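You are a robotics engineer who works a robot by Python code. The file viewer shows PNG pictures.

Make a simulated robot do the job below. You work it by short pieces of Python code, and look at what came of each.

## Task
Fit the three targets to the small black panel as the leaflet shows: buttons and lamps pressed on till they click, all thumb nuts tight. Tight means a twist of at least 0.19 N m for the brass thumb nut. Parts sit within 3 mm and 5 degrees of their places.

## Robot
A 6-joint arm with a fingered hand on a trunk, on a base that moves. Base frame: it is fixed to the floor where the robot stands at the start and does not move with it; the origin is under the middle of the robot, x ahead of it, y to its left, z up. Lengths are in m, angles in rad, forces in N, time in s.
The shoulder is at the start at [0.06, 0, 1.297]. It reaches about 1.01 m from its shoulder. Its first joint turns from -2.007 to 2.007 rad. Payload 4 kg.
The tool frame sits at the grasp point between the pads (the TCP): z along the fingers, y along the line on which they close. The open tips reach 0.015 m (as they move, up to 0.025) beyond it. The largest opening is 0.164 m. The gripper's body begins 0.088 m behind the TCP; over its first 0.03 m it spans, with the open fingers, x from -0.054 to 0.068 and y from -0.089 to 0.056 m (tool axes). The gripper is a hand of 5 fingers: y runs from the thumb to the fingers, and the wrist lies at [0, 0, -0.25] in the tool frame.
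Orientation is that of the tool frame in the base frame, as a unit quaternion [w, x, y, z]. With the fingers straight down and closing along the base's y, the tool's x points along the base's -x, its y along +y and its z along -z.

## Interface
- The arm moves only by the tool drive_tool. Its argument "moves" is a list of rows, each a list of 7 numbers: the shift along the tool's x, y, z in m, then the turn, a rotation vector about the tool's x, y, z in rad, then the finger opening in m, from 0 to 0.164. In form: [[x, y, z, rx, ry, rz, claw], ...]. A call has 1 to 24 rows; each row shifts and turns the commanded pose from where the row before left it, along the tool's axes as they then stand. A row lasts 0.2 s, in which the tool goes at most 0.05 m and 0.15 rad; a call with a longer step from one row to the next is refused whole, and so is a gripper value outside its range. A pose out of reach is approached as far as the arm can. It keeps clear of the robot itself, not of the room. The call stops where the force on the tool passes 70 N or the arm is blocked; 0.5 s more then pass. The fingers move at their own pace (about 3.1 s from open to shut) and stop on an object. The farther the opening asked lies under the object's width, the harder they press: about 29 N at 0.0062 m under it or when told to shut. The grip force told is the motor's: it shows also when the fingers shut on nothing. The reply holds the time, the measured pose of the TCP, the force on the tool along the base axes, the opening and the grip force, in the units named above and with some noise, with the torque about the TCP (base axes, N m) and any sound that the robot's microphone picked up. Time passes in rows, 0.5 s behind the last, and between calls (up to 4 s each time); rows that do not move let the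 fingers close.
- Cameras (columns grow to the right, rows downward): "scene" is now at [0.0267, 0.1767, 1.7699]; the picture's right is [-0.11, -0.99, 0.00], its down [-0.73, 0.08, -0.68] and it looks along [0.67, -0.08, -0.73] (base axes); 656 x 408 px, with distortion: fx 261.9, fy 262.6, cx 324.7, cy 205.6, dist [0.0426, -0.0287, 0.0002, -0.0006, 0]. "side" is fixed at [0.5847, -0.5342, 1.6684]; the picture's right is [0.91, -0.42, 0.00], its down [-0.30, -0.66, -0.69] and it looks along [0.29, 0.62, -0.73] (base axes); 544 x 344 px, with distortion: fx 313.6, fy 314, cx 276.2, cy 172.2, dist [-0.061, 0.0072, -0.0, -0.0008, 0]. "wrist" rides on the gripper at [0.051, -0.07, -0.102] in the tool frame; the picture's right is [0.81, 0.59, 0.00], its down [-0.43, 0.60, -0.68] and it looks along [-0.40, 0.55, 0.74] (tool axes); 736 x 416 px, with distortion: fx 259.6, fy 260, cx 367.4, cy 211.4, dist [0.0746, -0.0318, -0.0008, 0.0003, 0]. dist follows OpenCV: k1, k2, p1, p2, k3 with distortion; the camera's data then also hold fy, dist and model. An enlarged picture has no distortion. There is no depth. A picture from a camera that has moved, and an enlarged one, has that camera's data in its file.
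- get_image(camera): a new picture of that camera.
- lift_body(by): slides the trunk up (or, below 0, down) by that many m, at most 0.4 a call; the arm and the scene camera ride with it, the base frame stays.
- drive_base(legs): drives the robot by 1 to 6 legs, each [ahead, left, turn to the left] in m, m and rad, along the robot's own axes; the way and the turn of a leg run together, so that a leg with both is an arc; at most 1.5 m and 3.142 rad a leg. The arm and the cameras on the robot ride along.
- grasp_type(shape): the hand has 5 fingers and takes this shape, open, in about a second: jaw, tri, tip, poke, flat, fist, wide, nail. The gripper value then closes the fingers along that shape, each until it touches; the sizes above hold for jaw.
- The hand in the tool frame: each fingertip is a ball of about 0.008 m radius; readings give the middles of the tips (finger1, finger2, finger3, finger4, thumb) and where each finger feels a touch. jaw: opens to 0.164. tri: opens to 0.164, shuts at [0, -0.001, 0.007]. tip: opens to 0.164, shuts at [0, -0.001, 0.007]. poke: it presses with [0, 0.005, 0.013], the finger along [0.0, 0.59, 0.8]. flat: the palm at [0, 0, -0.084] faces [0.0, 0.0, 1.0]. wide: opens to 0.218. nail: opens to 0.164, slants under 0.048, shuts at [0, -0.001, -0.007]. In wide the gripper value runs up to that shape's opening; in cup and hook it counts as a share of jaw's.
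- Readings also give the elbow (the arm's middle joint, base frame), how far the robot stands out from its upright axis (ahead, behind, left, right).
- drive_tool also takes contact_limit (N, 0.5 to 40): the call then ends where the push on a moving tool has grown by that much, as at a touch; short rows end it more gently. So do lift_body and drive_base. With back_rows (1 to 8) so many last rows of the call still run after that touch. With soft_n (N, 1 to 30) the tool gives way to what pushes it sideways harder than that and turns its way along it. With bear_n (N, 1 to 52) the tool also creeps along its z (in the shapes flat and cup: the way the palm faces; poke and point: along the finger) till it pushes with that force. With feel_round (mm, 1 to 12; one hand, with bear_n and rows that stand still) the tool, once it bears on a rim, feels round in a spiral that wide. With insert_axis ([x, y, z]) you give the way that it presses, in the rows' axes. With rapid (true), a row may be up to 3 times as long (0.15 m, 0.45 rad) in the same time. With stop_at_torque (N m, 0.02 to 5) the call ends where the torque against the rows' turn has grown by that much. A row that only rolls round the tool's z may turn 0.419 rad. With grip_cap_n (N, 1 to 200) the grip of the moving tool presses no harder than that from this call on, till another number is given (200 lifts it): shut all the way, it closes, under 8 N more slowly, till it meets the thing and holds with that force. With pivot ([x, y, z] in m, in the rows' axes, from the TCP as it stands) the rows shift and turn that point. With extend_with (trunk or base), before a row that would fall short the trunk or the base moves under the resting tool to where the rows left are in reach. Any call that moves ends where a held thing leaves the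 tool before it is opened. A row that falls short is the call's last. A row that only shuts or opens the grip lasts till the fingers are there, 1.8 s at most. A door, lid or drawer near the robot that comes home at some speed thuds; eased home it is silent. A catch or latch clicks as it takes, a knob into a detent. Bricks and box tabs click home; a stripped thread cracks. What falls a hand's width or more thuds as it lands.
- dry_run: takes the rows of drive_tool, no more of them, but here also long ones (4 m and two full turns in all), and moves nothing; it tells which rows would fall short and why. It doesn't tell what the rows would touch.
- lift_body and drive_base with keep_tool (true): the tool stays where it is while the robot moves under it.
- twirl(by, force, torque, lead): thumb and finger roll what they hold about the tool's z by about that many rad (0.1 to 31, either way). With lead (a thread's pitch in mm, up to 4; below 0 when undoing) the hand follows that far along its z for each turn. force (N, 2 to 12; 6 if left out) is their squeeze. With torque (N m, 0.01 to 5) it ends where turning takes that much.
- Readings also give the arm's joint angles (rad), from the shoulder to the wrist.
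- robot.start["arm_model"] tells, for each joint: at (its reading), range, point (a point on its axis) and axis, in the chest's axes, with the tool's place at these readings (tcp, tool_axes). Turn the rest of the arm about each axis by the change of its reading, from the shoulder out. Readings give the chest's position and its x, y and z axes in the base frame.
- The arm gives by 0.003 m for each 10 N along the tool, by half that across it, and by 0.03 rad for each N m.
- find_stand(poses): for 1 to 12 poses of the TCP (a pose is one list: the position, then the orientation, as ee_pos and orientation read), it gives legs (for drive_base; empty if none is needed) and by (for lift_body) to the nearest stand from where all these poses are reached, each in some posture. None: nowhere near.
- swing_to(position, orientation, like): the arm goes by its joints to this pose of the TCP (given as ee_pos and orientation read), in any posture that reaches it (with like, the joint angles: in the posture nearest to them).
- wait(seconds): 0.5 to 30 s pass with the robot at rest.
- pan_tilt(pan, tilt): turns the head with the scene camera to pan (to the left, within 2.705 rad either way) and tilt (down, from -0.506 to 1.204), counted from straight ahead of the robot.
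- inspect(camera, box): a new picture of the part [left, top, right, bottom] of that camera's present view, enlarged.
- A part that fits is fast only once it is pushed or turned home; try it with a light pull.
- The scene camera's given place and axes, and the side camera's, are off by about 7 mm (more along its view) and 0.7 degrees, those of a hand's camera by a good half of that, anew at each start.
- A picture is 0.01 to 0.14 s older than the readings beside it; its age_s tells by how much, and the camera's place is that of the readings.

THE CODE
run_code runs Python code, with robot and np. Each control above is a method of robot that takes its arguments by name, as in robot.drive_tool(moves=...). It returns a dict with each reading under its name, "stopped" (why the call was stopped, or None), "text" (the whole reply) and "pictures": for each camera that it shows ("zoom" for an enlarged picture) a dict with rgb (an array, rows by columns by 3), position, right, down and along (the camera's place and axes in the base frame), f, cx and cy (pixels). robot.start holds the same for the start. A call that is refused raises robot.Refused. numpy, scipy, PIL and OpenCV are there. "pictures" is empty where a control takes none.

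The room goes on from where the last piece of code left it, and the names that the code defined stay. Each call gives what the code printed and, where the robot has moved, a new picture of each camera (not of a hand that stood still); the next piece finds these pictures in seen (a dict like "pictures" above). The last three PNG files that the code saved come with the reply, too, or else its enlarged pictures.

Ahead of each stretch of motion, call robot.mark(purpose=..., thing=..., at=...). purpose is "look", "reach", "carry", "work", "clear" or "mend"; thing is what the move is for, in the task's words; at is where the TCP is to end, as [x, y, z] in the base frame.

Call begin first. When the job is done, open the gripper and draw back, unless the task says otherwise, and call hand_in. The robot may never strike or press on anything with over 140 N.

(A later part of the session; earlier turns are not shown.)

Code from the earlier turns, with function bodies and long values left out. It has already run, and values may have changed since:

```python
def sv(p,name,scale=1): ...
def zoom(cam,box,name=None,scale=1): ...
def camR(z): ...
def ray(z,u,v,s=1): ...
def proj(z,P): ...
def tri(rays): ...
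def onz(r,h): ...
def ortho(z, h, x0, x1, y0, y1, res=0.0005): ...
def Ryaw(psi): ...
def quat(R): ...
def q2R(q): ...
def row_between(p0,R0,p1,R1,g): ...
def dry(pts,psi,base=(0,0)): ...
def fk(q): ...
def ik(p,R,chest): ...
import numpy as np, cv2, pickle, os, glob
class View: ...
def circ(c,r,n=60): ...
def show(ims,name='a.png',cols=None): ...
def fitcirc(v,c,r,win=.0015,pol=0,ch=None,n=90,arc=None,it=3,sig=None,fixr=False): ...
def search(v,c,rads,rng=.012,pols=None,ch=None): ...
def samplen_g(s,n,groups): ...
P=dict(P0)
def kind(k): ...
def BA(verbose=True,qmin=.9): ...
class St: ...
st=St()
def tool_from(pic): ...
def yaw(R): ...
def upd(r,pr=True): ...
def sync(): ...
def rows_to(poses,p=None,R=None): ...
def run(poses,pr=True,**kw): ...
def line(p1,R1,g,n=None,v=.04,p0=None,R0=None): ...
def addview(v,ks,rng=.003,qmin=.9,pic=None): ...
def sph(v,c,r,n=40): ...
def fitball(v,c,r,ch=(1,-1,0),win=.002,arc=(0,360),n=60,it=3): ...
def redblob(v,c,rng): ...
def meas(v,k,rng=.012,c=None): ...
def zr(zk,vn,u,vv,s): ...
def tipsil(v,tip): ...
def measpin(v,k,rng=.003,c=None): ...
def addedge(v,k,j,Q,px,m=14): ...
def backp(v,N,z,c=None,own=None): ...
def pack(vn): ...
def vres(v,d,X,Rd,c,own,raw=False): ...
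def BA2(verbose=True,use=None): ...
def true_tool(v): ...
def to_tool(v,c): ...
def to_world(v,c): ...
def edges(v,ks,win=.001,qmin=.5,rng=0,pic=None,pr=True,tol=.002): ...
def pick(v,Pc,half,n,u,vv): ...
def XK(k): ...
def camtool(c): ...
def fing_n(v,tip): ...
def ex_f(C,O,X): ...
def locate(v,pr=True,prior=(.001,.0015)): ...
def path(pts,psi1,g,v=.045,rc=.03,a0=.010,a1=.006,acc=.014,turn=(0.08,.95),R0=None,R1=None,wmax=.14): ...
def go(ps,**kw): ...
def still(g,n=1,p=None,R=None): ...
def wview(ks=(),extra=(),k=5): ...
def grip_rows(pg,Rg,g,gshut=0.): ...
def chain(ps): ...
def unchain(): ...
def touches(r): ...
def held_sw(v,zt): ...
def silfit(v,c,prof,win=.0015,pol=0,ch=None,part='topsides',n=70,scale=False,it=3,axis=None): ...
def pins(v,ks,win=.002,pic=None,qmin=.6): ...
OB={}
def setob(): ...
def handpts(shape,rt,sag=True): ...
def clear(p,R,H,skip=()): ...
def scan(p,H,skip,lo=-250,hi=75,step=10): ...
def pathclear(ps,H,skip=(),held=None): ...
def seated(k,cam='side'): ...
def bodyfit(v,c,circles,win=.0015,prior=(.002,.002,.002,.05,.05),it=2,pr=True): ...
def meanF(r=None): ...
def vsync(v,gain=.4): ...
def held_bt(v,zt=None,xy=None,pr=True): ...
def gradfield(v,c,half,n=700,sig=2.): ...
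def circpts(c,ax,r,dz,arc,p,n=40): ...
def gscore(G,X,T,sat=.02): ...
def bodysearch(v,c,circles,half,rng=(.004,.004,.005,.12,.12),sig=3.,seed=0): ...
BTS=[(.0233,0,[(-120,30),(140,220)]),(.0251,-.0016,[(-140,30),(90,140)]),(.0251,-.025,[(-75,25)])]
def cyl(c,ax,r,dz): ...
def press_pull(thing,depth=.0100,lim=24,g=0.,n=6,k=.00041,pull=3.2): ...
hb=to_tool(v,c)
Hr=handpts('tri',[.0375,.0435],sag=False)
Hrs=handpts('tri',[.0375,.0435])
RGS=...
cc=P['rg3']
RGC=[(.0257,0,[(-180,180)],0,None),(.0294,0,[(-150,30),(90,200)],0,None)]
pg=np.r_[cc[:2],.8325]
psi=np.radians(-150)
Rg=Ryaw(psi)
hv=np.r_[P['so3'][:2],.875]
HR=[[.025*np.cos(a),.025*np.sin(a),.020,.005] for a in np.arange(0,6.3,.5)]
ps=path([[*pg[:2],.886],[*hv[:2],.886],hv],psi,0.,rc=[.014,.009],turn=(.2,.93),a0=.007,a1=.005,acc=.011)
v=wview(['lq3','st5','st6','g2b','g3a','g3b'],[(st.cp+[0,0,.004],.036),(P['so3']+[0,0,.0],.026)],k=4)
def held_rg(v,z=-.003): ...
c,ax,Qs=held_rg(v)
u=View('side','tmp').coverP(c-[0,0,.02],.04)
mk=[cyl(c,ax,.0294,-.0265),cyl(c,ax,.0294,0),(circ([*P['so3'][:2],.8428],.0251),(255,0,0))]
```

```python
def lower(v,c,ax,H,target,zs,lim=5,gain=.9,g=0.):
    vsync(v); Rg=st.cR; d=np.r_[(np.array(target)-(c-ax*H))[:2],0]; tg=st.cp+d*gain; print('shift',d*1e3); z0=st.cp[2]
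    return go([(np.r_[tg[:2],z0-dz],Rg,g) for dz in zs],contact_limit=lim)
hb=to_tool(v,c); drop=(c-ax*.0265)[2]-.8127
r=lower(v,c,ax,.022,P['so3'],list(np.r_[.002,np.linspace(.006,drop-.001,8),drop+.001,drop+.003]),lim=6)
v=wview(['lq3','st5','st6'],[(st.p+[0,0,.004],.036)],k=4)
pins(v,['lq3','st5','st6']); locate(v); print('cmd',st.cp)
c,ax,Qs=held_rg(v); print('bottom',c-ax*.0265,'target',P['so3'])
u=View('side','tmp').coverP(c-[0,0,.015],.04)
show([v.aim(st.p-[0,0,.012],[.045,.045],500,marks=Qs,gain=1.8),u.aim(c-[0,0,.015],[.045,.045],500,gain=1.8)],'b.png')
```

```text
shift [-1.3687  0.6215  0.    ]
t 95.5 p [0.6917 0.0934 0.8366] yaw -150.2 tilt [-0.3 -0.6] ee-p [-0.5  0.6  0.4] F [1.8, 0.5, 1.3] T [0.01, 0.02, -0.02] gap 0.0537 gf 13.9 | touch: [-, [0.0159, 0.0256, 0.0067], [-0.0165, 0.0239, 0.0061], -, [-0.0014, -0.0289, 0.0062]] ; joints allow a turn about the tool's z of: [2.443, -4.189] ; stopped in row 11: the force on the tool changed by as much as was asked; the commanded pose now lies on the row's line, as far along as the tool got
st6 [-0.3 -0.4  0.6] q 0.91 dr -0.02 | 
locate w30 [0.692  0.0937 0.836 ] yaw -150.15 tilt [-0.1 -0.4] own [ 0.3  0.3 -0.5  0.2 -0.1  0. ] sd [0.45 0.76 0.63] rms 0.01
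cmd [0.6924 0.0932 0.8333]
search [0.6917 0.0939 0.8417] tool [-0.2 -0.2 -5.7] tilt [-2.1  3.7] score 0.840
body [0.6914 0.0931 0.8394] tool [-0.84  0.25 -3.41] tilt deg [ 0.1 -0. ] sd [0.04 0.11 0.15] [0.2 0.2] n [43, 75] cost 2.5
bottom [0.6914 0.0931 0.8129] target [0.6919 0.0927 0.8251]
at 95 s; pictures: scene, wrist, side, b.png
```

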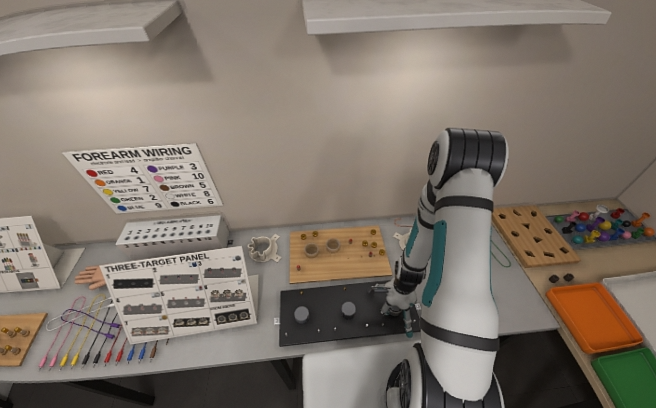

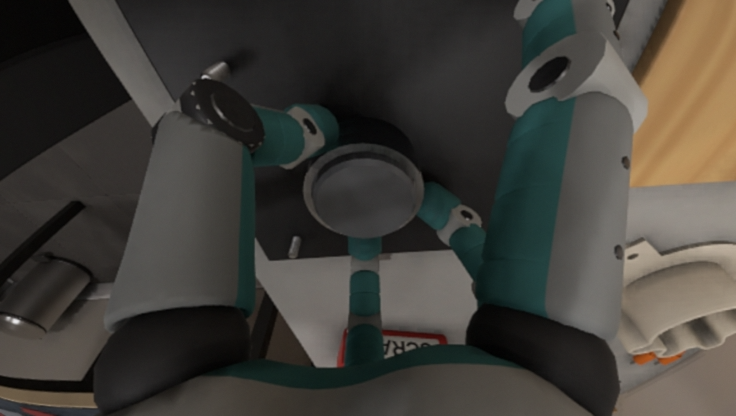

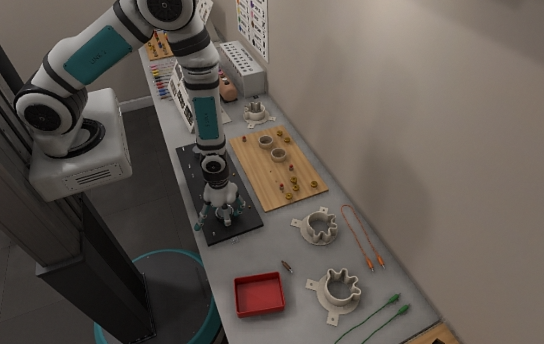

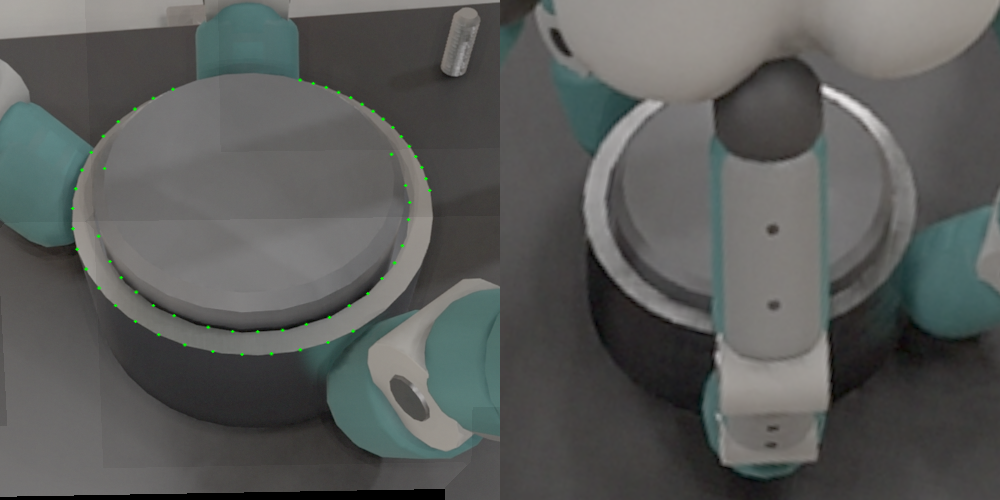

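```python
OB['irg3']=(*P['so3'][:2],.0295,.8395)
def next_hover(thing_old,gopen,target,psi,zc,zh,zg,g,thing,H,skip,rc=(.014,.012),turn=(.1,.96)):
    robot.mark(purpose='clear',thing=thing_old,at=(st.cp+[0,0,.02]).tolist())
    run(still(gopen))
    hv=np.r_[target[:2],zh]; robot.mark(purpose='reach',thing=thing,at=[*hv[:2],zg])
    ps=path([[*st.cp[:2],zc],[*hv[:2],max(zc-.006,zh+.012)],hv],psi,lambda u:gopen if u<.08 else g,rc=list(rc),turn=turn); pc=pathclear(ps,H,skip); print(len(ps),pc)
    assert pc[0]>3
    return go(ps)
vsync(v); psi=np.radians(-133); Rg=Ryaw(psi)
next_hover('ring',.070,P['rg2'],psi,.882,.861,.8325,.070,'ring',Hr,['irg3','ibt3','isw3','so3'])
v=wview(['rg2','n3','n4','n5','n6','g2a','g2b'],k=4)
edges(v,['rg2','n3','n4','n5','n6','g2a','g2b'],rng=.003,qmin=.7,pic='a.png'); locate(v); print('cmd',st.cp)
print(clear(np.r_[P['rg2'][:2],.8325],Rg,Hrs,['rg2']))
```

```text
t 97.0 p [0.6914 0.0934 0.8365] yaw -150.1 tilt [-0.3 -0.8] ee-p [-0.4  0.6  0.4] F [-0.1, 0.1, 0.0] T [-0.05, 0.01, -0.05] gap 0.0698 gf 0.1 | mean force: [0.03, -0.06, 0.2] ; joints allow a turn about the tool's z of: [2.443, -4.189]
12 (np.float64(11.1), 'rg2')
t 100.0 p [0.9741 0.2764 0.8604] yaw -133.1 tilt [ 1.3 -2.4] ee-p [-0.5 -1.   0.9] F [1.0, -0.5, -0.3] T [0.02, -0.01, 0.02] gap 0.0703 gf 0.1 | joints allow a turn about the tool's z of: [2.094, -3.84]
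rg2 0 [-0.2 -0.8] 25.56 0.92 | rg2 1 [-0.2 -0.8] 29.27 0.93 | n3 0 [-0.4 -0.4] 3.19 0.90 | n4 0 [-0.3 -0.2] 3.16 0.96 | n5 0 [-0.1  0. ] 3.09 0.93 | g2b 0 [-0.  -0.1] 3.77 1.00 | 
locate w31 [0.9743 0.2776 0.861 ] yaw -133.03 tilt [ 1.3 -2. ] own [0.2 1.1 0.6 0.4 0.  0.4] sd [0.18 0.11 0.26] rms 0.09
cmd [0.974  0.2766 0.861 ]
(np.float64(0.009000515753225805), 'n1')
at 100 s; pictures: scene, wrist, side, a.png
```

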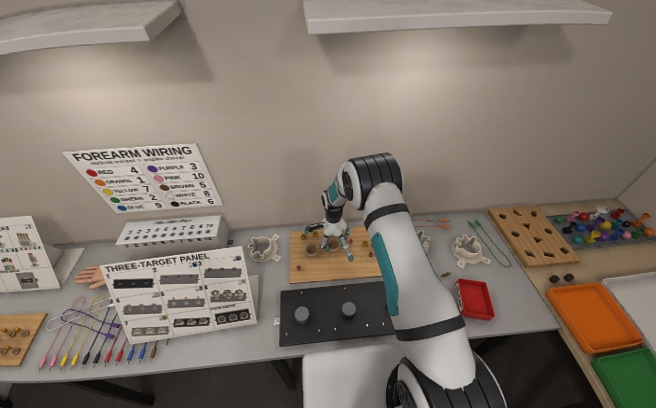

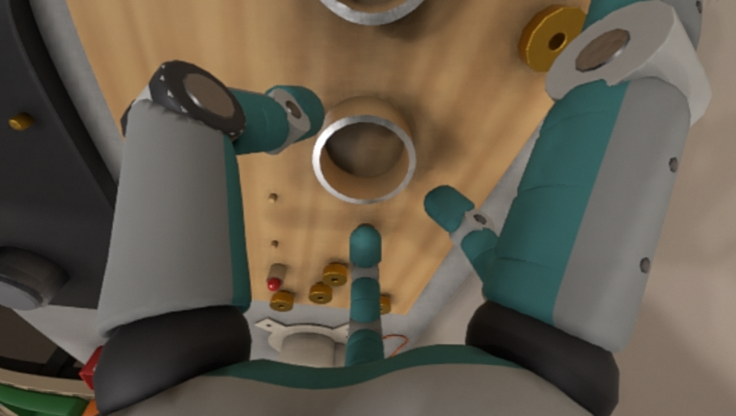

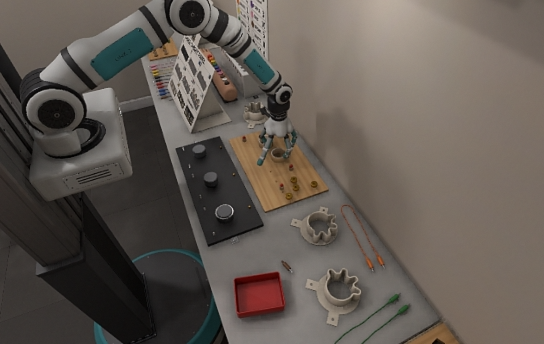

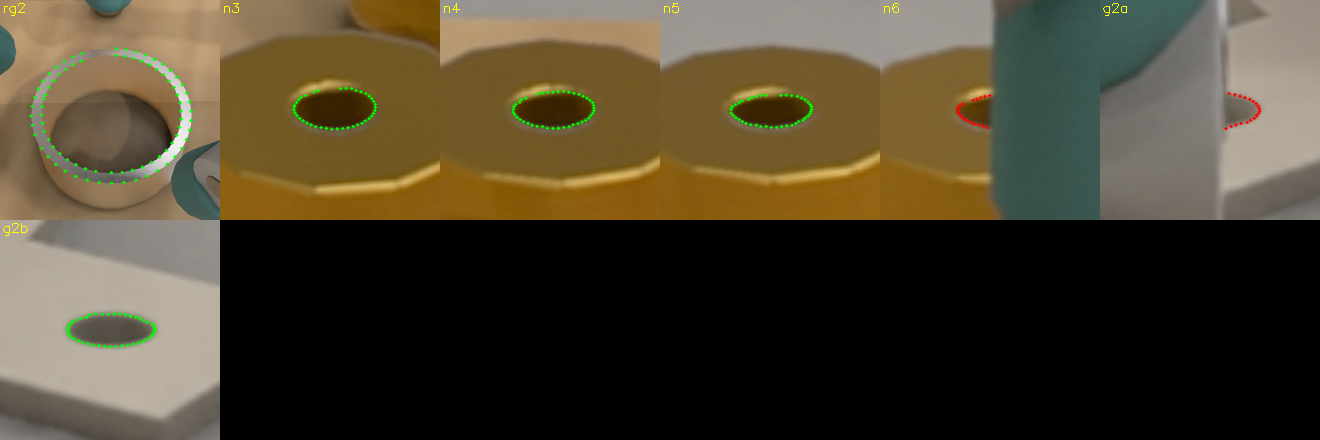

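```python
def ring_pick(v,k,so,psi,pk):
    global Rg
    vsync(v); pg=np.r_[P[k][:2],.8325]
    robot.mark(purpose='reach',thing='ring',at=pg.tolist())
    r=go(grip_rows(pg,Rg,.070),grip_cap_n=14)
    OB.pop(k); Rg=Ryaw(psi); hv=np.r_[P[so][:2],.875]
    robot.mark(purpose='carry',thing='ring',at=[*hv[:2],.837])
    ps=path([[*pg[:2],.886],[*hv[:2],.886],hv],psi,0.,rc=[.014,.009],turn=(.2,.93),a0=.007,a1=.005,acc=.011); print(len(ps),pathclear(ps,Hrs,[],held=HR))
    r=go(ps)
    v=wview(pk,[(st.cp+[0,0,.004],.036),(P[so]+[0,0,.0],.026)],k=4)
    pins(v,pk,pic='a.png'); locate(v); print('cmd',st.cp)
    c,ax,Qs=held_rg(v); print('bottom',c-ax*.0265,'target',P[so])
    u=View('side','tmp').coverP(c-[0,0,.02],.04)
    mk=[cyl(c,ax,.0294,-.0265),cyl(c,ax,.0294,0),(circ([*P[so][:2],.8428],.0251),(255,0,0))]
    show([v.aim(st.p-[0,0,.018],[.045,.05],500,marks=Qs+[mk[0],mk[2]],gain=1.8),u.aim(c-[0,0,.02],[.045,.05],500,marks=mk,gain=1.8)],'b.png')
    return v,c,ax
v,c,ax=ring_pick(v,'rg2','so2',np.radians(-150),['lq2','lq3','st3','st4','st5'])
```

```text
t 102.4 p [0.9739 0.2745 0.8331] yaw -133.1 tilt [ 2.7 -2.2] ee-p [-0.2 -1.3 -0.9] F [1.0, 0.0, 0.4] T [-0.04, -0.03, -0.01] gap 0.0548 gf 14.1 | mean force: [-0.05, 0.27, 0.1] ; touch: [-, [0.017, 0.0244, 0.0066], [-0.016, 0.0247, 0.0059], -, [0.0012, -0.0279, 0.0063]] ; joints allow a turn about the tool's z of: [2.094, -3.84]
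12 (np.float64(5.5), 'ibt2')
t 105.1 p [0.6936 0.2569 0.8759] yaw -149.7 tilt [-2.  -2.6] ee-p [-0.5 -1.2 -0.3] F [0.2, 0.4, -0.3] T [0.01, -0.01, 0.01] gap 0.0548 gf 13.8 | touch: [-, [0.0171, 0.0247, 0.0066], [-0.0157, 0.0233, 0.0056], -, [0.0011, -0.0274, 0.006]] ; joints allow a turn about the tool's z of: [2.793, -5.061]
lq2 [-0.2  0.8 -0.5] q 0.83 dr -0.04 | lq3 [-0.2  0.2 -0.4] q 1.00 dr -0.01 | st3 [-0.2  0.9 -0.1] q 0.81 dr -0.02 | st4 [-0.6  0.6 -0.3] q 0.88 dr -0.03 | st5 [-0.6  0.4 -0.3] q 0.94 dr -0.03 | 
locate w32 [0.694 0.256 0.876] yaw -149.66 tilt [-1.3 -1.7] own [ 0.2 -1.   0.2  0.9 -0.7  0.4] sd [0.26 0.18 0.22] rms 0.08
cmd [0.6942 0.2576 0.875 ]
search [0.6956 0.2557 0.8791] tool [ 1.2  1.1 -3. ] tilt [ 0.9 -0. ] score 0.946
body [0.6956 0.2559 0.8793] tool [ 1.3   0.91 -3.24] tilt deg [ 0.6 -0.2] sd [0.05 0.12 0.14] [0.2 0.2] n [67, 77] cost 2.0
bottom [0.6953 0.256  0.8528] target [0.6942 0.2576 0.8251]
at 105 s; pictures: scene, wrist, side, a.png, b.png
```

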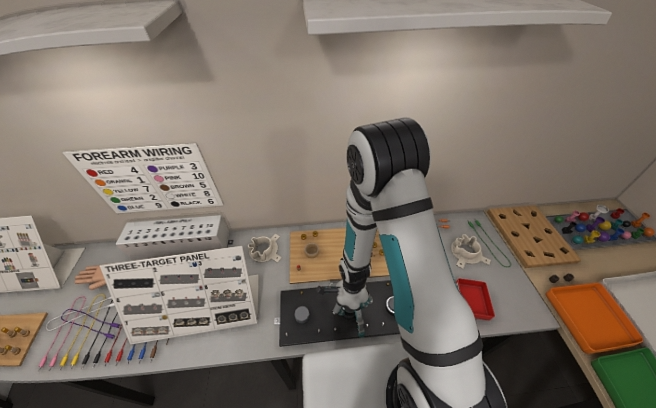

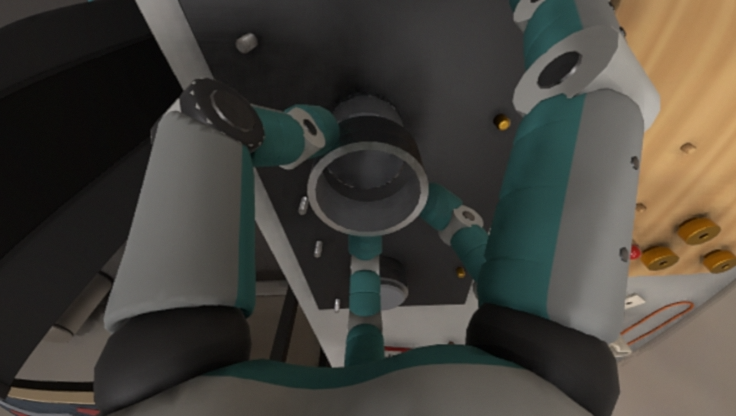

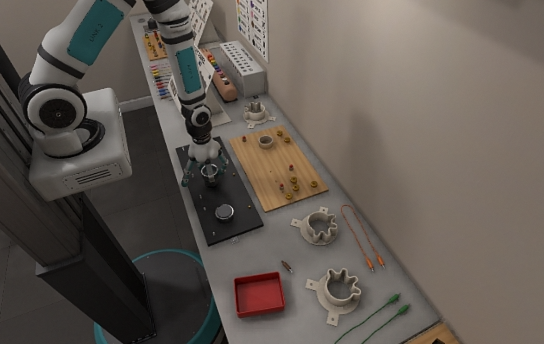

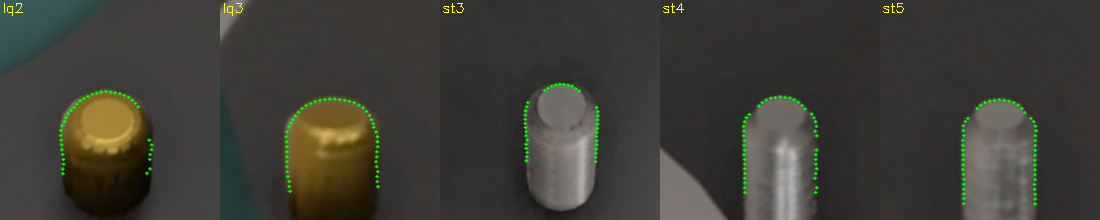

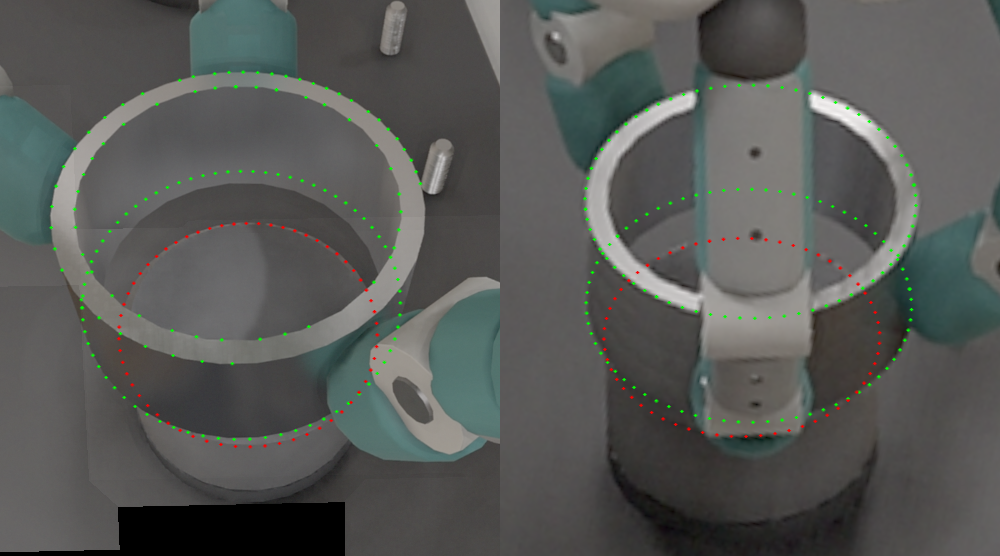

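```python
def ring_down(v,c,ax,so,pk,gain=.8):
    hb=to_tool(v,c); drop=(c-ax*.0265)[2]-.8127
    r=lower(v,c,ax,.022,P[so],list(np.r_[.002,np.linspace(.006,drop-.001,8),drop+.001,drop+.003]),lim=6,gain=gain)
    v=wview(pk,[(st.p+[0,0,.004],.036)],k=4)
    pins(v,pk); locate(v); print('cmd',st.cp)
    c,ax,Qs=bodyfit(v,to_world(v,hb),[(.0257,0,[(-80,60)],0,None),(.0294,0,[(-150,30),(90,150)],0,None)],win=.0012); print('bottom',c-ax*.0265,'target',P[so])
    u=View('side','tmp').coverP(c-[0,0,.015],.04)
    show([v.aim(st.p-[0,0,.012],[.045,.045],450,marks=Qs,gain=1.8),u.aim(c-[0,0,.015],[.045,.045],450,gain=1.8)],'b.png')
    return v,c,ax
v,c,ax=ring_down(v,c,ax,'so2',['lq3','st3','st4','st5'])
```

```text
shift [-1.1242  1.7033  0.    ]
t 107.8 p [0.6915 0.2578 0.8367] yaw -150.1 tilt [3.  4.6] ee-p [-1.2  0.2  0.3] F [-3.4, -1.9, 3.2] T [0.04, -0.03, 0.02] gap 0.0545 gf 13.9 | touch: [-, [0.0178, 0.0258, 0.0059], [-0.0138, 0.0231, 0.0056], -, [0.0015, -0.0275, 0.0063]] ; joints allow a turn about the tool's z of: [1.92, -4.538] ; stopped in row 11: the force on the tool changed by as much as was asked; the commanded pose now lies on the row's line, as far along as the tool got
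lq3 [ 0.  -0.3  0.6] q 0.61 dr -0.12 | st3 [-0.1  0.8 -0.1] q 0.76 dr -0.03 | st4 [-0.6  0.2  0.1] q 0.89 dr -0.03 | st5 [-0.5  0.1  0.1] q 0.91 dr -0.04 | 
locate w33 [0.6915 0.257  0.836 ] yaw -150.03 tilt [1.9 5.9] own [ 0.  -1.  -0.5  1.3  1.1  1.6] sd [0.25 0.17 0.29] rms 0.10
cmd [0.6931 0.2574 0.833 ]
body [0.693  0.2578 0.84  ] tool [ 1.74  0.01 -3.9 ] tilt deg [ 0.3 -0.5] sd [0.04 0.14 0.18] [0.2 0.3] n [49, 34] cost 15.0
bottom [0.6929 0.258  0.8135] target [0.6942 0.2576 0.8251]
at 108 s; pictures: scene, wrist, side, b.png
```

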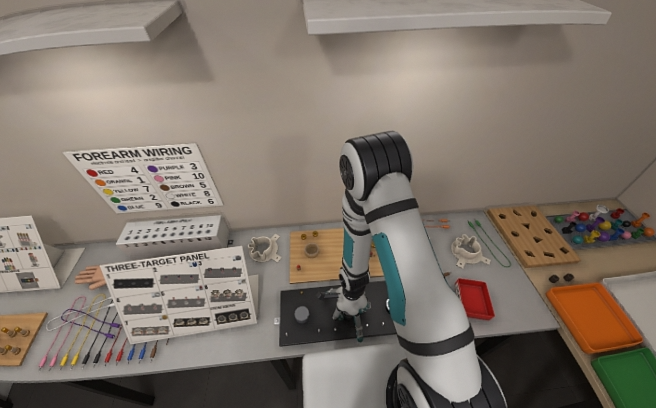

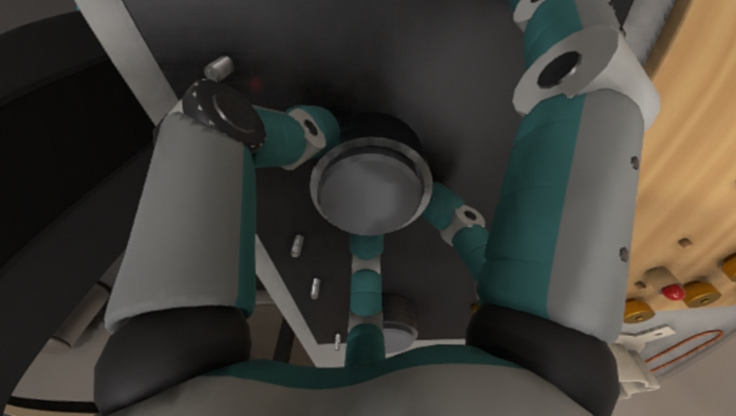

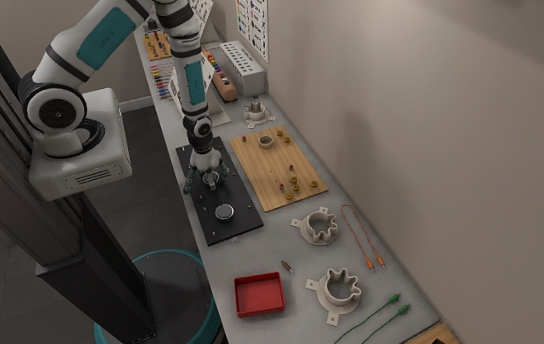

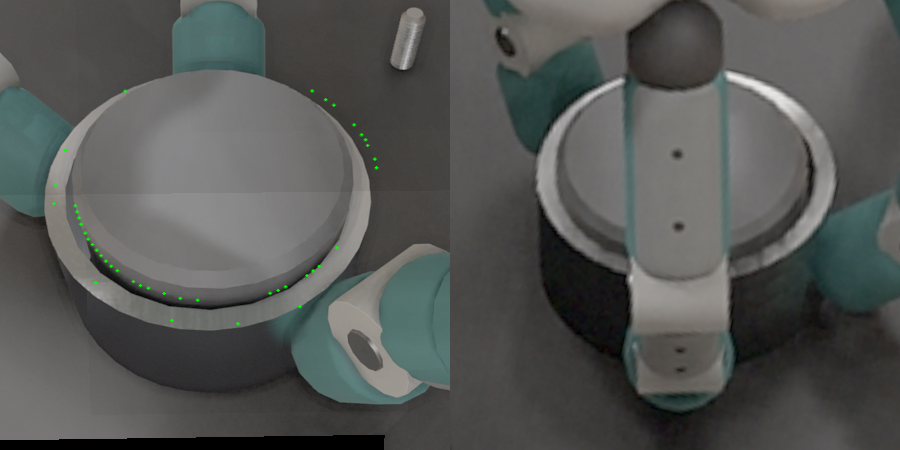

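```python
OB['irg2']=(*P['so2'][:2],.0295,.8395)
vsync(v); psi=np.radians(-140); Rg=Ryaw(psi)
next_hover('ring',.070,P['rg1'],psi,.882,.861,.8325,.070,'ring',Hr,['irg2','ibt2','isw2','so2'])
v=wview(['rg1','n2','n3','n4','n5','n6'],k=4)
edges(v,['rg1','n2','n3','n4','n5'],rng=.003,qmin=.7,pic='a.png'); locate(v); print('cmd',st.cp)
print(clear(np.r_[P['rg1'][:2],.8325],Rg,Hrs,['rg1']))
def ring_check(so):
    out=[];fs=[]
    for cam in ('side','scene'):
        u=View(cam,'tmp').coverP(P[so]+[0,0,.008],.035); f=fitcirc(u,[*P[so][:2],.8393],.0294,.0015,0); print(cam,f['c']-P[so],f['r'],f['q']); out.append(u.aim(P[so]+[0,0,.005],.042,420,marks=[f['Q'][::2]],gain=1.6))
    return out
show(ring_check('so2')+ring_check('so3'),'b.png')
```

```text
t 109.3 p [0.6929 0.2569 0.8363] yaw -150.1 tilt [4.  5.4] ee-p [-2.1  1.   0.5] F [-0.1, 0.0, -0.2] T [-0.01, -0.02, -0.02] gap 0.0704 gf 0.2 | mean force: [-1.15, -0.87, 0.64] ; joints allow a turn about the tool's z of: [1.92, -4.538]
11 (np.float64(11.1), 'rg1')
t 111.9 p [0.9608 0.3688 0.8609] yaw -140.3 tilt [1.3 1.4] ee-p [-0.7  1.5 -0.4] F [-0.1, 0.3, 0.1] T [0.02, -0.01, -0.02] gap 0.0704 gf 0.0 | joints allow a turn about the tool's z of: [1.745, -4.189]
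rg1 0 [-0.2 -1.2] 25.72 0.81 | rg1 1 [-0.2 -1.2] 29.45 0.87 | n2 0 [-0.2 -1.4] 3.31 1.00 | n5 0 [-0.2 -1.2] 2.89 0.82 | 
locate w34 [0.9611 0.3701 0.8609] yaw -140.33 tilt [0.8 1.4] own [ 0.3  1.3 -0.  -0.   0.5 -0.1] sd [0.18 0.1  0.21] rms 0.13
cmd [0.9597 0.3698 0.861 ]
(np.float64(0.02009889622312961), 'n2')
side [0.0009 0.0004 0.0142] 0.02955984673239787 0.9777777777777777
scene [0.0012 0.0002 0.0142] 0.029573671360349645 1.0
side [-0.0011  0.0001  0.0142] 0.029536824703597944 1.0
scene [-0.0004 -0.0012  0.0142] 0.02909805467778852 0.4222222222222222
at 112 s; pictures: scene, wrist, side, a.png, b.png
```

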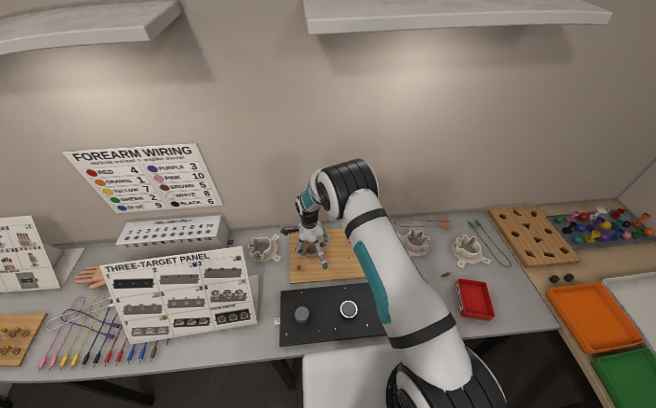

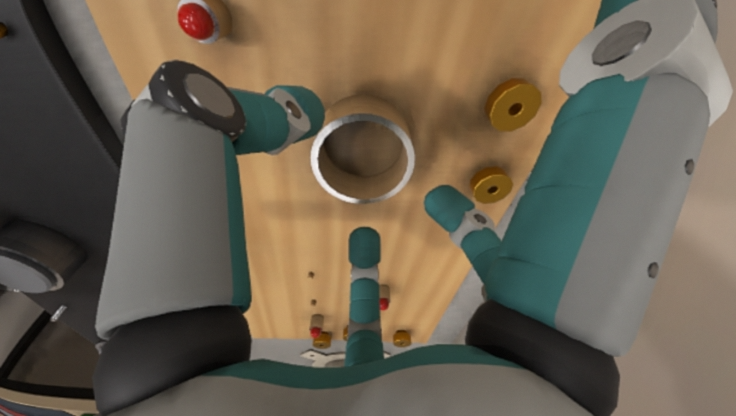

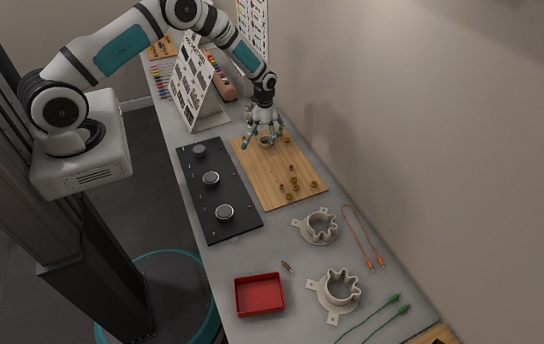

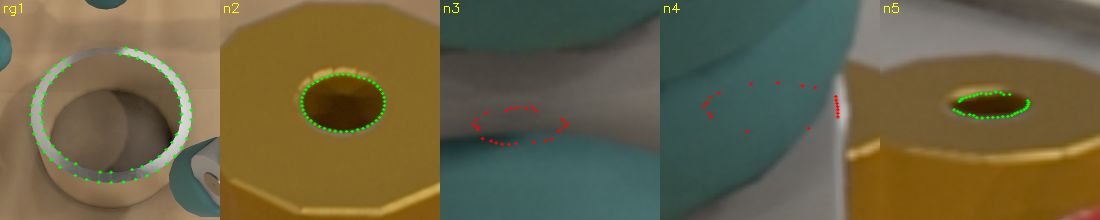

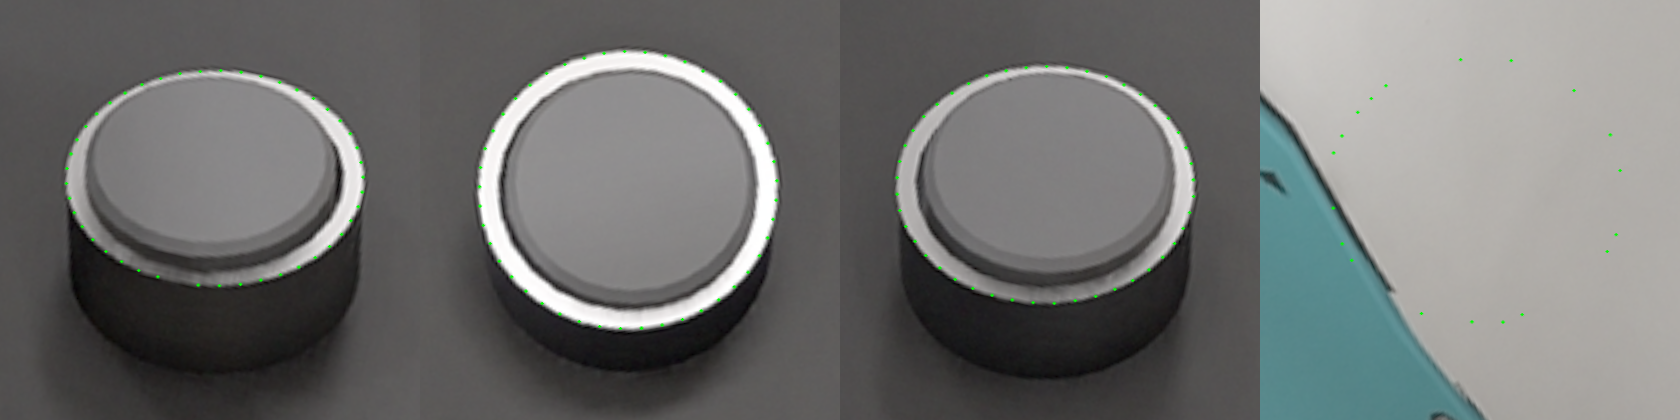

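```python
v,c,ax=ring_pick(v,'rg1','so1',np.radians(-150),['lq1','lq2','st1','st2','st3'])
```

```text
t 114.1 p [0.9594 0.3701 0.8342] yaw -139.7 tilt [-1.5 -0.7] ee-p [-1.  -0.5 -0.9] F [-0.3, -0.2, -0.2] T [-0.01, 0.02, 0.0] gap 0.0533 gf 13.8 | mean force: [-0.2, 0.14, 0.27] ; touch: [-, [0.0179, 0.0227, 0.0058], [-0.0184, 0.0238, 0.0058], -, [-0.0003, -0.0282, 0.0058]] ; joints allow a turn about the tool's z of: [1.745, -4.189]
12 (np.float64(5.5), 'ibt1')
t 117.1 p [0.6964 0.4223 0.8767] yaw -149.9 tilt [ 0.3 -5. ] ee-p [-0.6  1.2  0.3] F [0.5, -0.2, -1.0] T [-0.02, -0.05, -0.01] gap 0.0524 gf 13.8 | touch: [-, [0.0181, 0.0224, 0.0062], [-0.017, 0.0234, 0.0057], -, [0.0004, -0.0281, 0.0059]] ; joints allow a turn about the tool's z of: [1.222, -4.712]
lq2 [ 0.2  0.1 -0.1] q 1.00 dr -0.11 | st2 [ 0.1 -0.2  0.1] q 0.86 dr -0.07 | 
locate w35 [0.6963 0.4225 0.8768] yaw -149.94 tilt [ 0.9 -5.4] own [-0.1  0.3 -0.  -0.5 -0.6 -0.8] sd [0.38 0.33 0.4 ] rms 0.06
cmd [0.6967 0.4229 0.875 ]
search [0.6964 0.4219 0.8788] tool [-0.2  0.6 -2.1] tilt [0.7 1.1] score 0.957
body [0.6964 0.4222 0.8793] tool [-0.13  0.4  -2.5 ] tilt deg [0.5 0.6] sd [0.05 0.13 0.17] [0.2 0.2] n [42, 55] cost 3.4
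bottom [0.6962 0.4219 0.8528] target [0.6967 0.4229 0.8251]
at 117 s; pictures: scene, wrist, side, a.png, b.png
```

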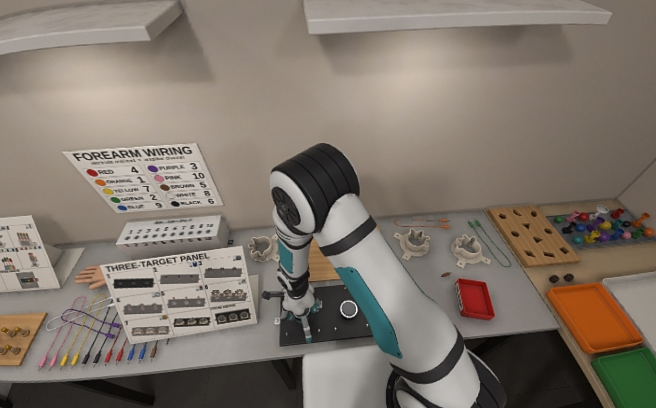

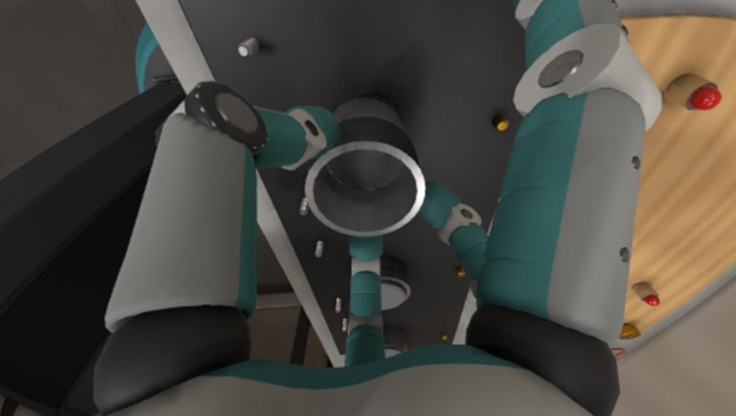

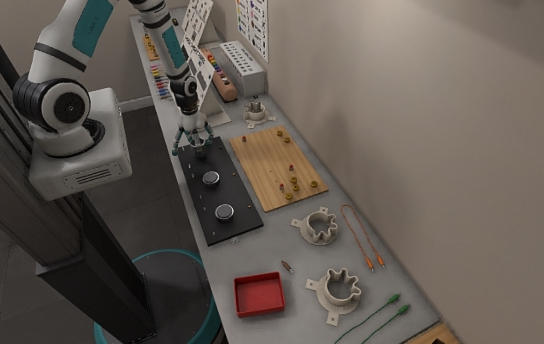

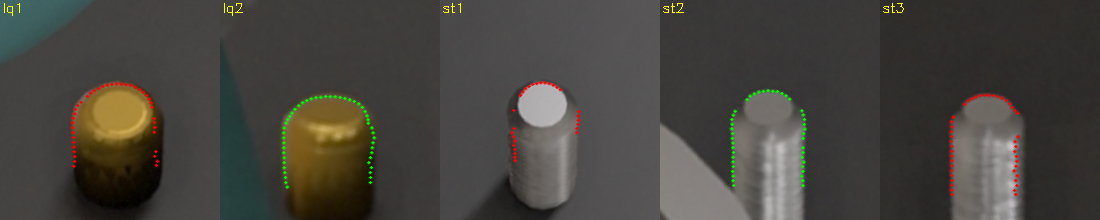

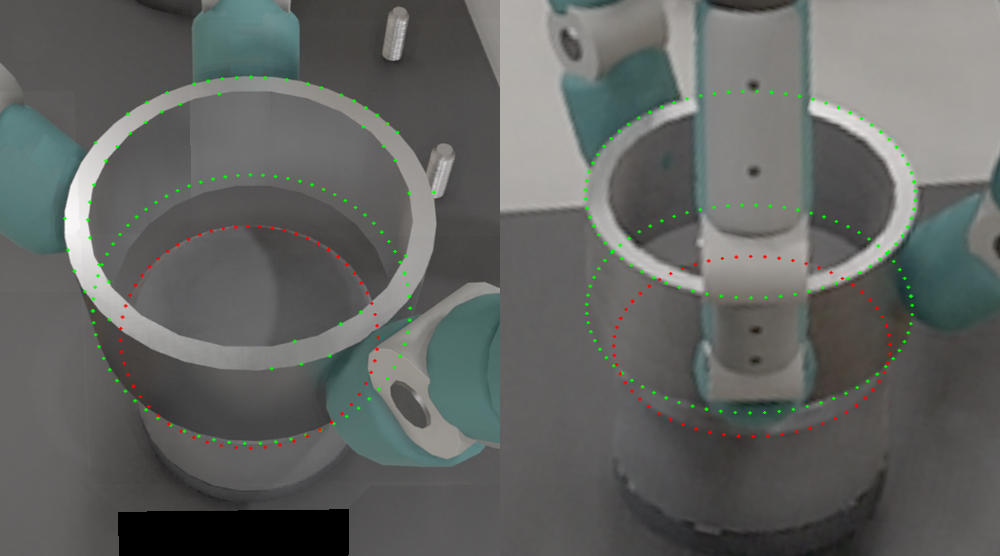

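```python
v,c,ax=ring_down(v,c,ax,'so1',['lq2','st1','st2','st3'])
OB['irg1']=(*P['so1'][:2],.0295,.8395)
Hl=handpts('tri',[.016,.0215])
for k in ['la1','la2','la3']:
    print(k,P[k]); scan([*P[k][:2],.827],Hl,[k],-220,40,6)
for k in ['lp1','lp2','lp3']:
    print(k); scan([*P[k][:2],.831],Hl,[k,'la1'] if k=='lp1' else [k,'la1','la2'],-220,40,6)
```

```text
shift [0.5171 0.9711 0.    ]
t 119.9 p [0.6969 0.4242 0.8365] yaw -150.0 tilt [ 0.9 -2.3] ee-p [-1.1  0.6  1.1] F [0.7, -0.1, 1.7] T [0.05, -0.01, -0.01] gap 0.0526 gf 14.4 | touch: [-, [0.0179, 0.0222, 0.0057], [-0.0166, 0.0237, 0.0057], -, [-0.0004, -0.0281, 0.006]] ; joints allow a turn about the tool's z of: [1.396, -4.712] ; stopped in row 11: the force on the tool changed by as much as was asked; the commanded pose now lies on the row's line, as far along as the tool got
lq2 [-0.2  0.3 -0.7] q 0.73 dr -0.03 | 
locate w36 [0.697  0.4239 0.8371] yaw -150.00 tilt [ 1.1 -2.7] own [ 0.2 -0.2  0.6 -0.4 -0.1  0. ] sd [0.48 0.9  0.56] rms 0.01
cmd [0.6967 0.4233 0.8337]
body [0.697  0.4231 0.8396] tool [-0.39  0.69 -2.48] tilt deg [-0.   0.1] sd [0.04 0.13 0.16] [0.2 0.2] n [88, 90] cost 2.8
bottom [0.6971 0.4231 0.8131] target [0.6967 0.4229 0.8251]
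la1 [0.8875 0.4287 0.828 ]
-220:24 -214:17 -208:15 -202:18 -196:25 -190:34 -184:31 -178:21 -172:12lp1 -166:2lp1 -160:-4lp1 -154:-3lp1 -148:6lp1 -142:6gd1 -136:10gd1 -130:17 -124:25 -118:36 -112:30 -106:28 -100:29 -94:32 -88:35 -82:40 -76:46 -70:53 -64:61 -58:60 -52:50 -46:41 -40:31 -34:21 -28:12lp1 -22:2lp1 -16:-4lp1 -10:-3lp1 -4:6lp1 2:16 8:15 14:18 20:25 26:34 32:45 38:43
la2 [0.9894 0.1972 0.828 ]
-220:8wall -214:8wall -208:5wall -202:4wall -196:4wall -190:5wall -184:3pg1 -178:1pg1 -172:4pg1 -166:10pg1 -160:12n3 -154:11pg2 -148:4pg2 -142:-1pg2 -136:-1pg2 -130:2la3 -124:-8la3 -118:-16la3 -112:-7la3 -106:4la3 -100:-3n4 -94:-11n4 -88:-14n4 -82:-8n4 -76:1n4 -70:11n4 -64:1n6 -58:-6n6 -52:-7n6 -46:-4n6 -40:3pg1 -34:1pg1 -28:4pg1 -22:10pg1 -16:12n3 -10:11pg2 -4:4pg2 2:-1pg2 8:-1pg2 14:2la3 20:-8la3 26:-16la3 32:-7la3 38:4la3
la3 [0.9149 0.1265 0.828 ]
-220:-6n6 -214:-6n6 -208:-3pg3 -202:-2pg3 -196:-1pg3 -190:-1pg3 -184:-2pg3 -178:-3pg3 -172:-4pg3 -166:-4pg3 -160:-8la2 -154:-16la2 -148:-7la2 -142:-4pg3 -136:-3pg3 -130:-2pg3 -124:-1pg3 -118:0pg3 -112:-3pg1 -106:-4pg1 -100:0pg1 -94:4n4 -88:3n4 -82:3n4 -76:3n4 -70:4pg3 -64:2pg3 -58:1pg3 -52:-0pg3 -46:-1pg3 -40:-2pg3 -34:-3pg3 -28:-4pg3 -22:-4pg3 -16:-4pg3 -10:-4pg3 -4:-6n6 2:-6n6 8:-3pg3 14:-2pg3 20:-1pg3 26:0pg3 32:1pg3 38:3pg3
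lp1
-220:14 -214:15 -208:17 -202:16 -196:8irg1 -190:0irg1 -184:-7irg1 -178:-16irg1 -172:-25irg1 -166:-28ibt1 -160:-29ibt1 -154:-25irg1 -148:-17irg1 -142:-8irg1 -136:-0irg1 -130:7irg1 -124:16 -118:18 -112:15 -106:14 -100:13 -94:12 -88:12irg1 -82:13 -76:14 -70:15 -64:17 -58:16 -52:8irg1 -46:0irg1 -40:-7irg1 -34:-16irg1 -28:-25irg1 -22:-28ibt1 -16:-29ibt1 -10:-25irg1 -4:-17irg1 2:-8irg1 8:-0irg1 14:7irg1 20:16 26:18 32:15 38:14
lp2
-220:14 -214:15 -208:17 -202:16 -196:8irg2 -190:0irg2 -184:-7irg2 -178:-16irg2 -172:-25irg2 -166:-28ibt2 -160:-29ibt2 -154:-25irg2 -148:-17irg2 -142:-8irg2 -136:-1irg2 -130:7irg2 -124:15 -118:17 -112:15 -106:14 -100:13 -94:12irg2 -88:12irg2 -82:12 -76:14 -70:15 -64:17 -58:16 -52:8irg2 -46:0irg2 -40:-7irg2 -34:-16irg2 -28:-25irg2 -22:-28ibt2 -16:-29ibt2 -10:-25irg2 -4:-17irg2 2:-8irg2 8:-1irg2 14:7irg2 20:15 26:17 32:15 38:14
lp3
-220:14 -214:15 -208:10n5 -202:9n5 -196:8irg3 -190:0irg3 -184:-7irg3 -178:-16irg3 -172:-25irg3 -166:-28ibt3 -160:-29ibt3 -154:-25irg3 -148:-17irg3 -142:-8irg3 -136:-1irg3 -130:7irg3 -124:15 -118:17 -112:15 -106:14 -100:13 -94:12irg3 -88:12irg3 -82:12 -76:14 -70:15 -64:17 -58:16 -52:8irg3 -46:0irg3 -40:-7irg3 -34:-16irg3 -28:-25irg3 -22:-28ibt3 -16:-29ibt3 -10:-25irg3 -4:-17irg3 2:-8irg3 8:-1irg3 14:7irg3 20:13 26:9la3 32:6la3 38:9la3
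at 120 s; pictures: scene, wrist, side, b.png
```

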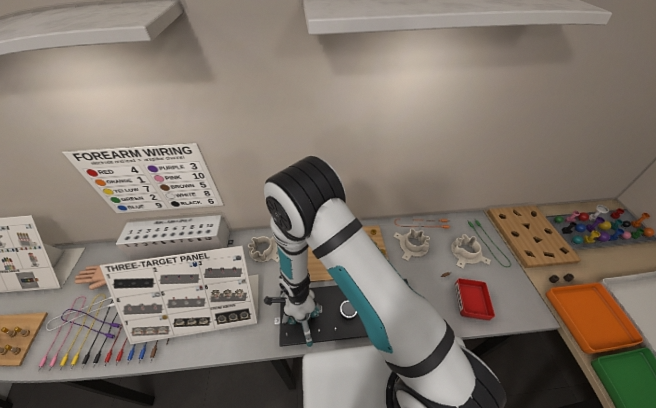

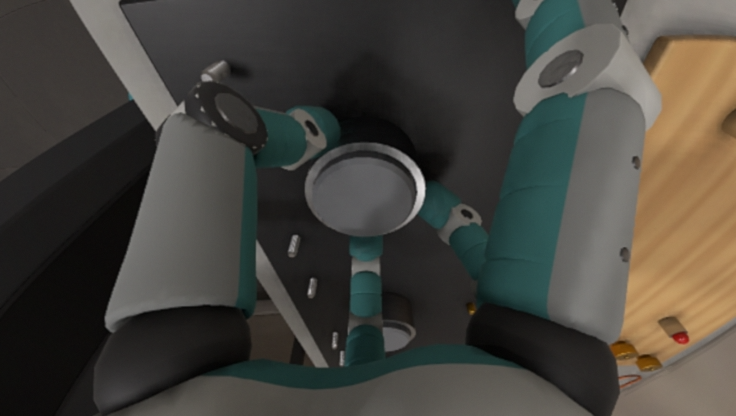

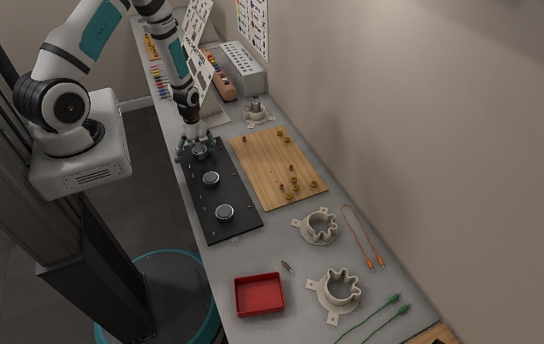

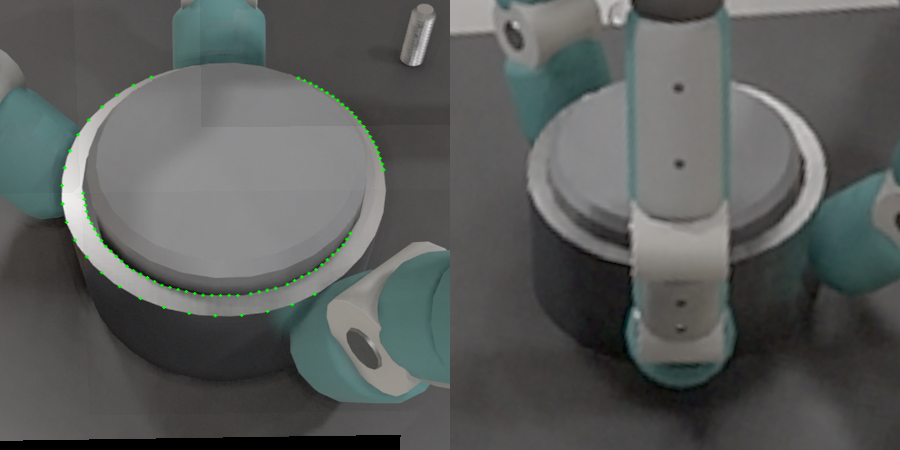

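```python
vsync(v); psi=np.radians(-118); Rg=Ryaw(psi)
robot.mark(purpose='clear',thing='ring',at=(st.cp+[0,0,.02]).tolist())
run(still(.070))
hv=np.r_[P['la1'][:2],.856]; robot.mark(purpose='reach',thing='lamp',at=[*hv[:2],.828])
ps=path([[*st.cp[:2],.882],[*hv[:2],.874],hv],psi,lambda u:.070 if u<.16 else .031,rc=[.014,.012],turn=(.1,.96)); print(len(ps),pathclear(ps,Hr,['irg1','ibt1','isw1','so1']))
r=go(ps); print(r['fingertips'])
v=wview(['la1','n1','n2','lq1','lq2','n3','n4'],[(P['la1']-[0,0,.008],.016)],k=5)
edges(v,['n1','n2','n3','n4'],rng=.003,qmin=.7,pic='a.png'); pins(v,['lq1','lq2']); locate(v); print('cmd',st.cp)
LAP=[(.0035,.0052),(.005,.0033),(.006,0),(.008,-.0032),(.008,-.019)]
f=silfit(v,P['la1'],LAP,.002,0,None,part='all',n=100,it=4); print(f['c']-P['la1'],f['q'],f['dr'])
m=meas(v,'la1',.002); print(m['c']-P['la1'],m['r'],m['q'])
show([v.aim(P['la1']-[0,0,.007],.018,700,marks=[f['Q'],(circ(P['la1']-[0,0,.0032],.008),(255,0,0)),(circ(P['la1']-[0,0,.019],.008),(255,0,0))],gain=1.3)],'b.png')
```

```text
t 121.5 p [0.6967 0.4229 0.8362] yaw -150.0 tilt [ 1.9 -5.6] ee-p [-1.2  1.8  0.9] F [1.0, 0.4, 0.6] T [-0.01, 0.02, 0.01] gap 0.0699 gf 0.0 | mean force: [0.1, -0.15, 0.66] ; joints allow a turn about the tool's z of: [1.396, -4.712]
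9 (np.float64(21.7), 'st1')
t 123.8 p [0.887  0.4273 0.8568] yaw -118.0 tilt [1.3 4. ] ee-p [-0.1  0.6  0.5] F [-0.9, -0.3, 1.1] T [-0.02, -0.02, -0.05] gap 0.0325 gf 0.0 | joints allow a turn about the tool's z of: [2.094, -3.84]
[[0.1124, -0.0361, -0.0113], [0.0142, 0.0192, 0.0055], [-0.0129, 0.0188, 0.0063], [-0.1119, -0.0361, -0.0098], [0.0007, -0.023, 0.0062]]
n3 0 [-1.  -0.1] 3.23 0.71 | n4 0 [-1.   0.1] 3.18 0.73 | 
lq1 [-0.5 -0.3  0.4] q 0.68 dr 0.01 | 
locate w37 [0.8877 0.4279 0.857 ] yaw -118.02 tilt [1.7 3.8] own [ 0.7  0.6  0.1 -0.2 -0.4  0.3] sd [0.38 0.19 0.43] rms 0.04
cmd [0.8875 0.4287 0.856 ]
[ 0.0003 -0.      0.0001] 0.65 -0.00019244254101306757
[ 0.      0.0003 -0.0001] [np.float64(0.0062541725749966255)] 0.8
at 124 s; pictures: scene, wrist, side, a.png, b.png
```

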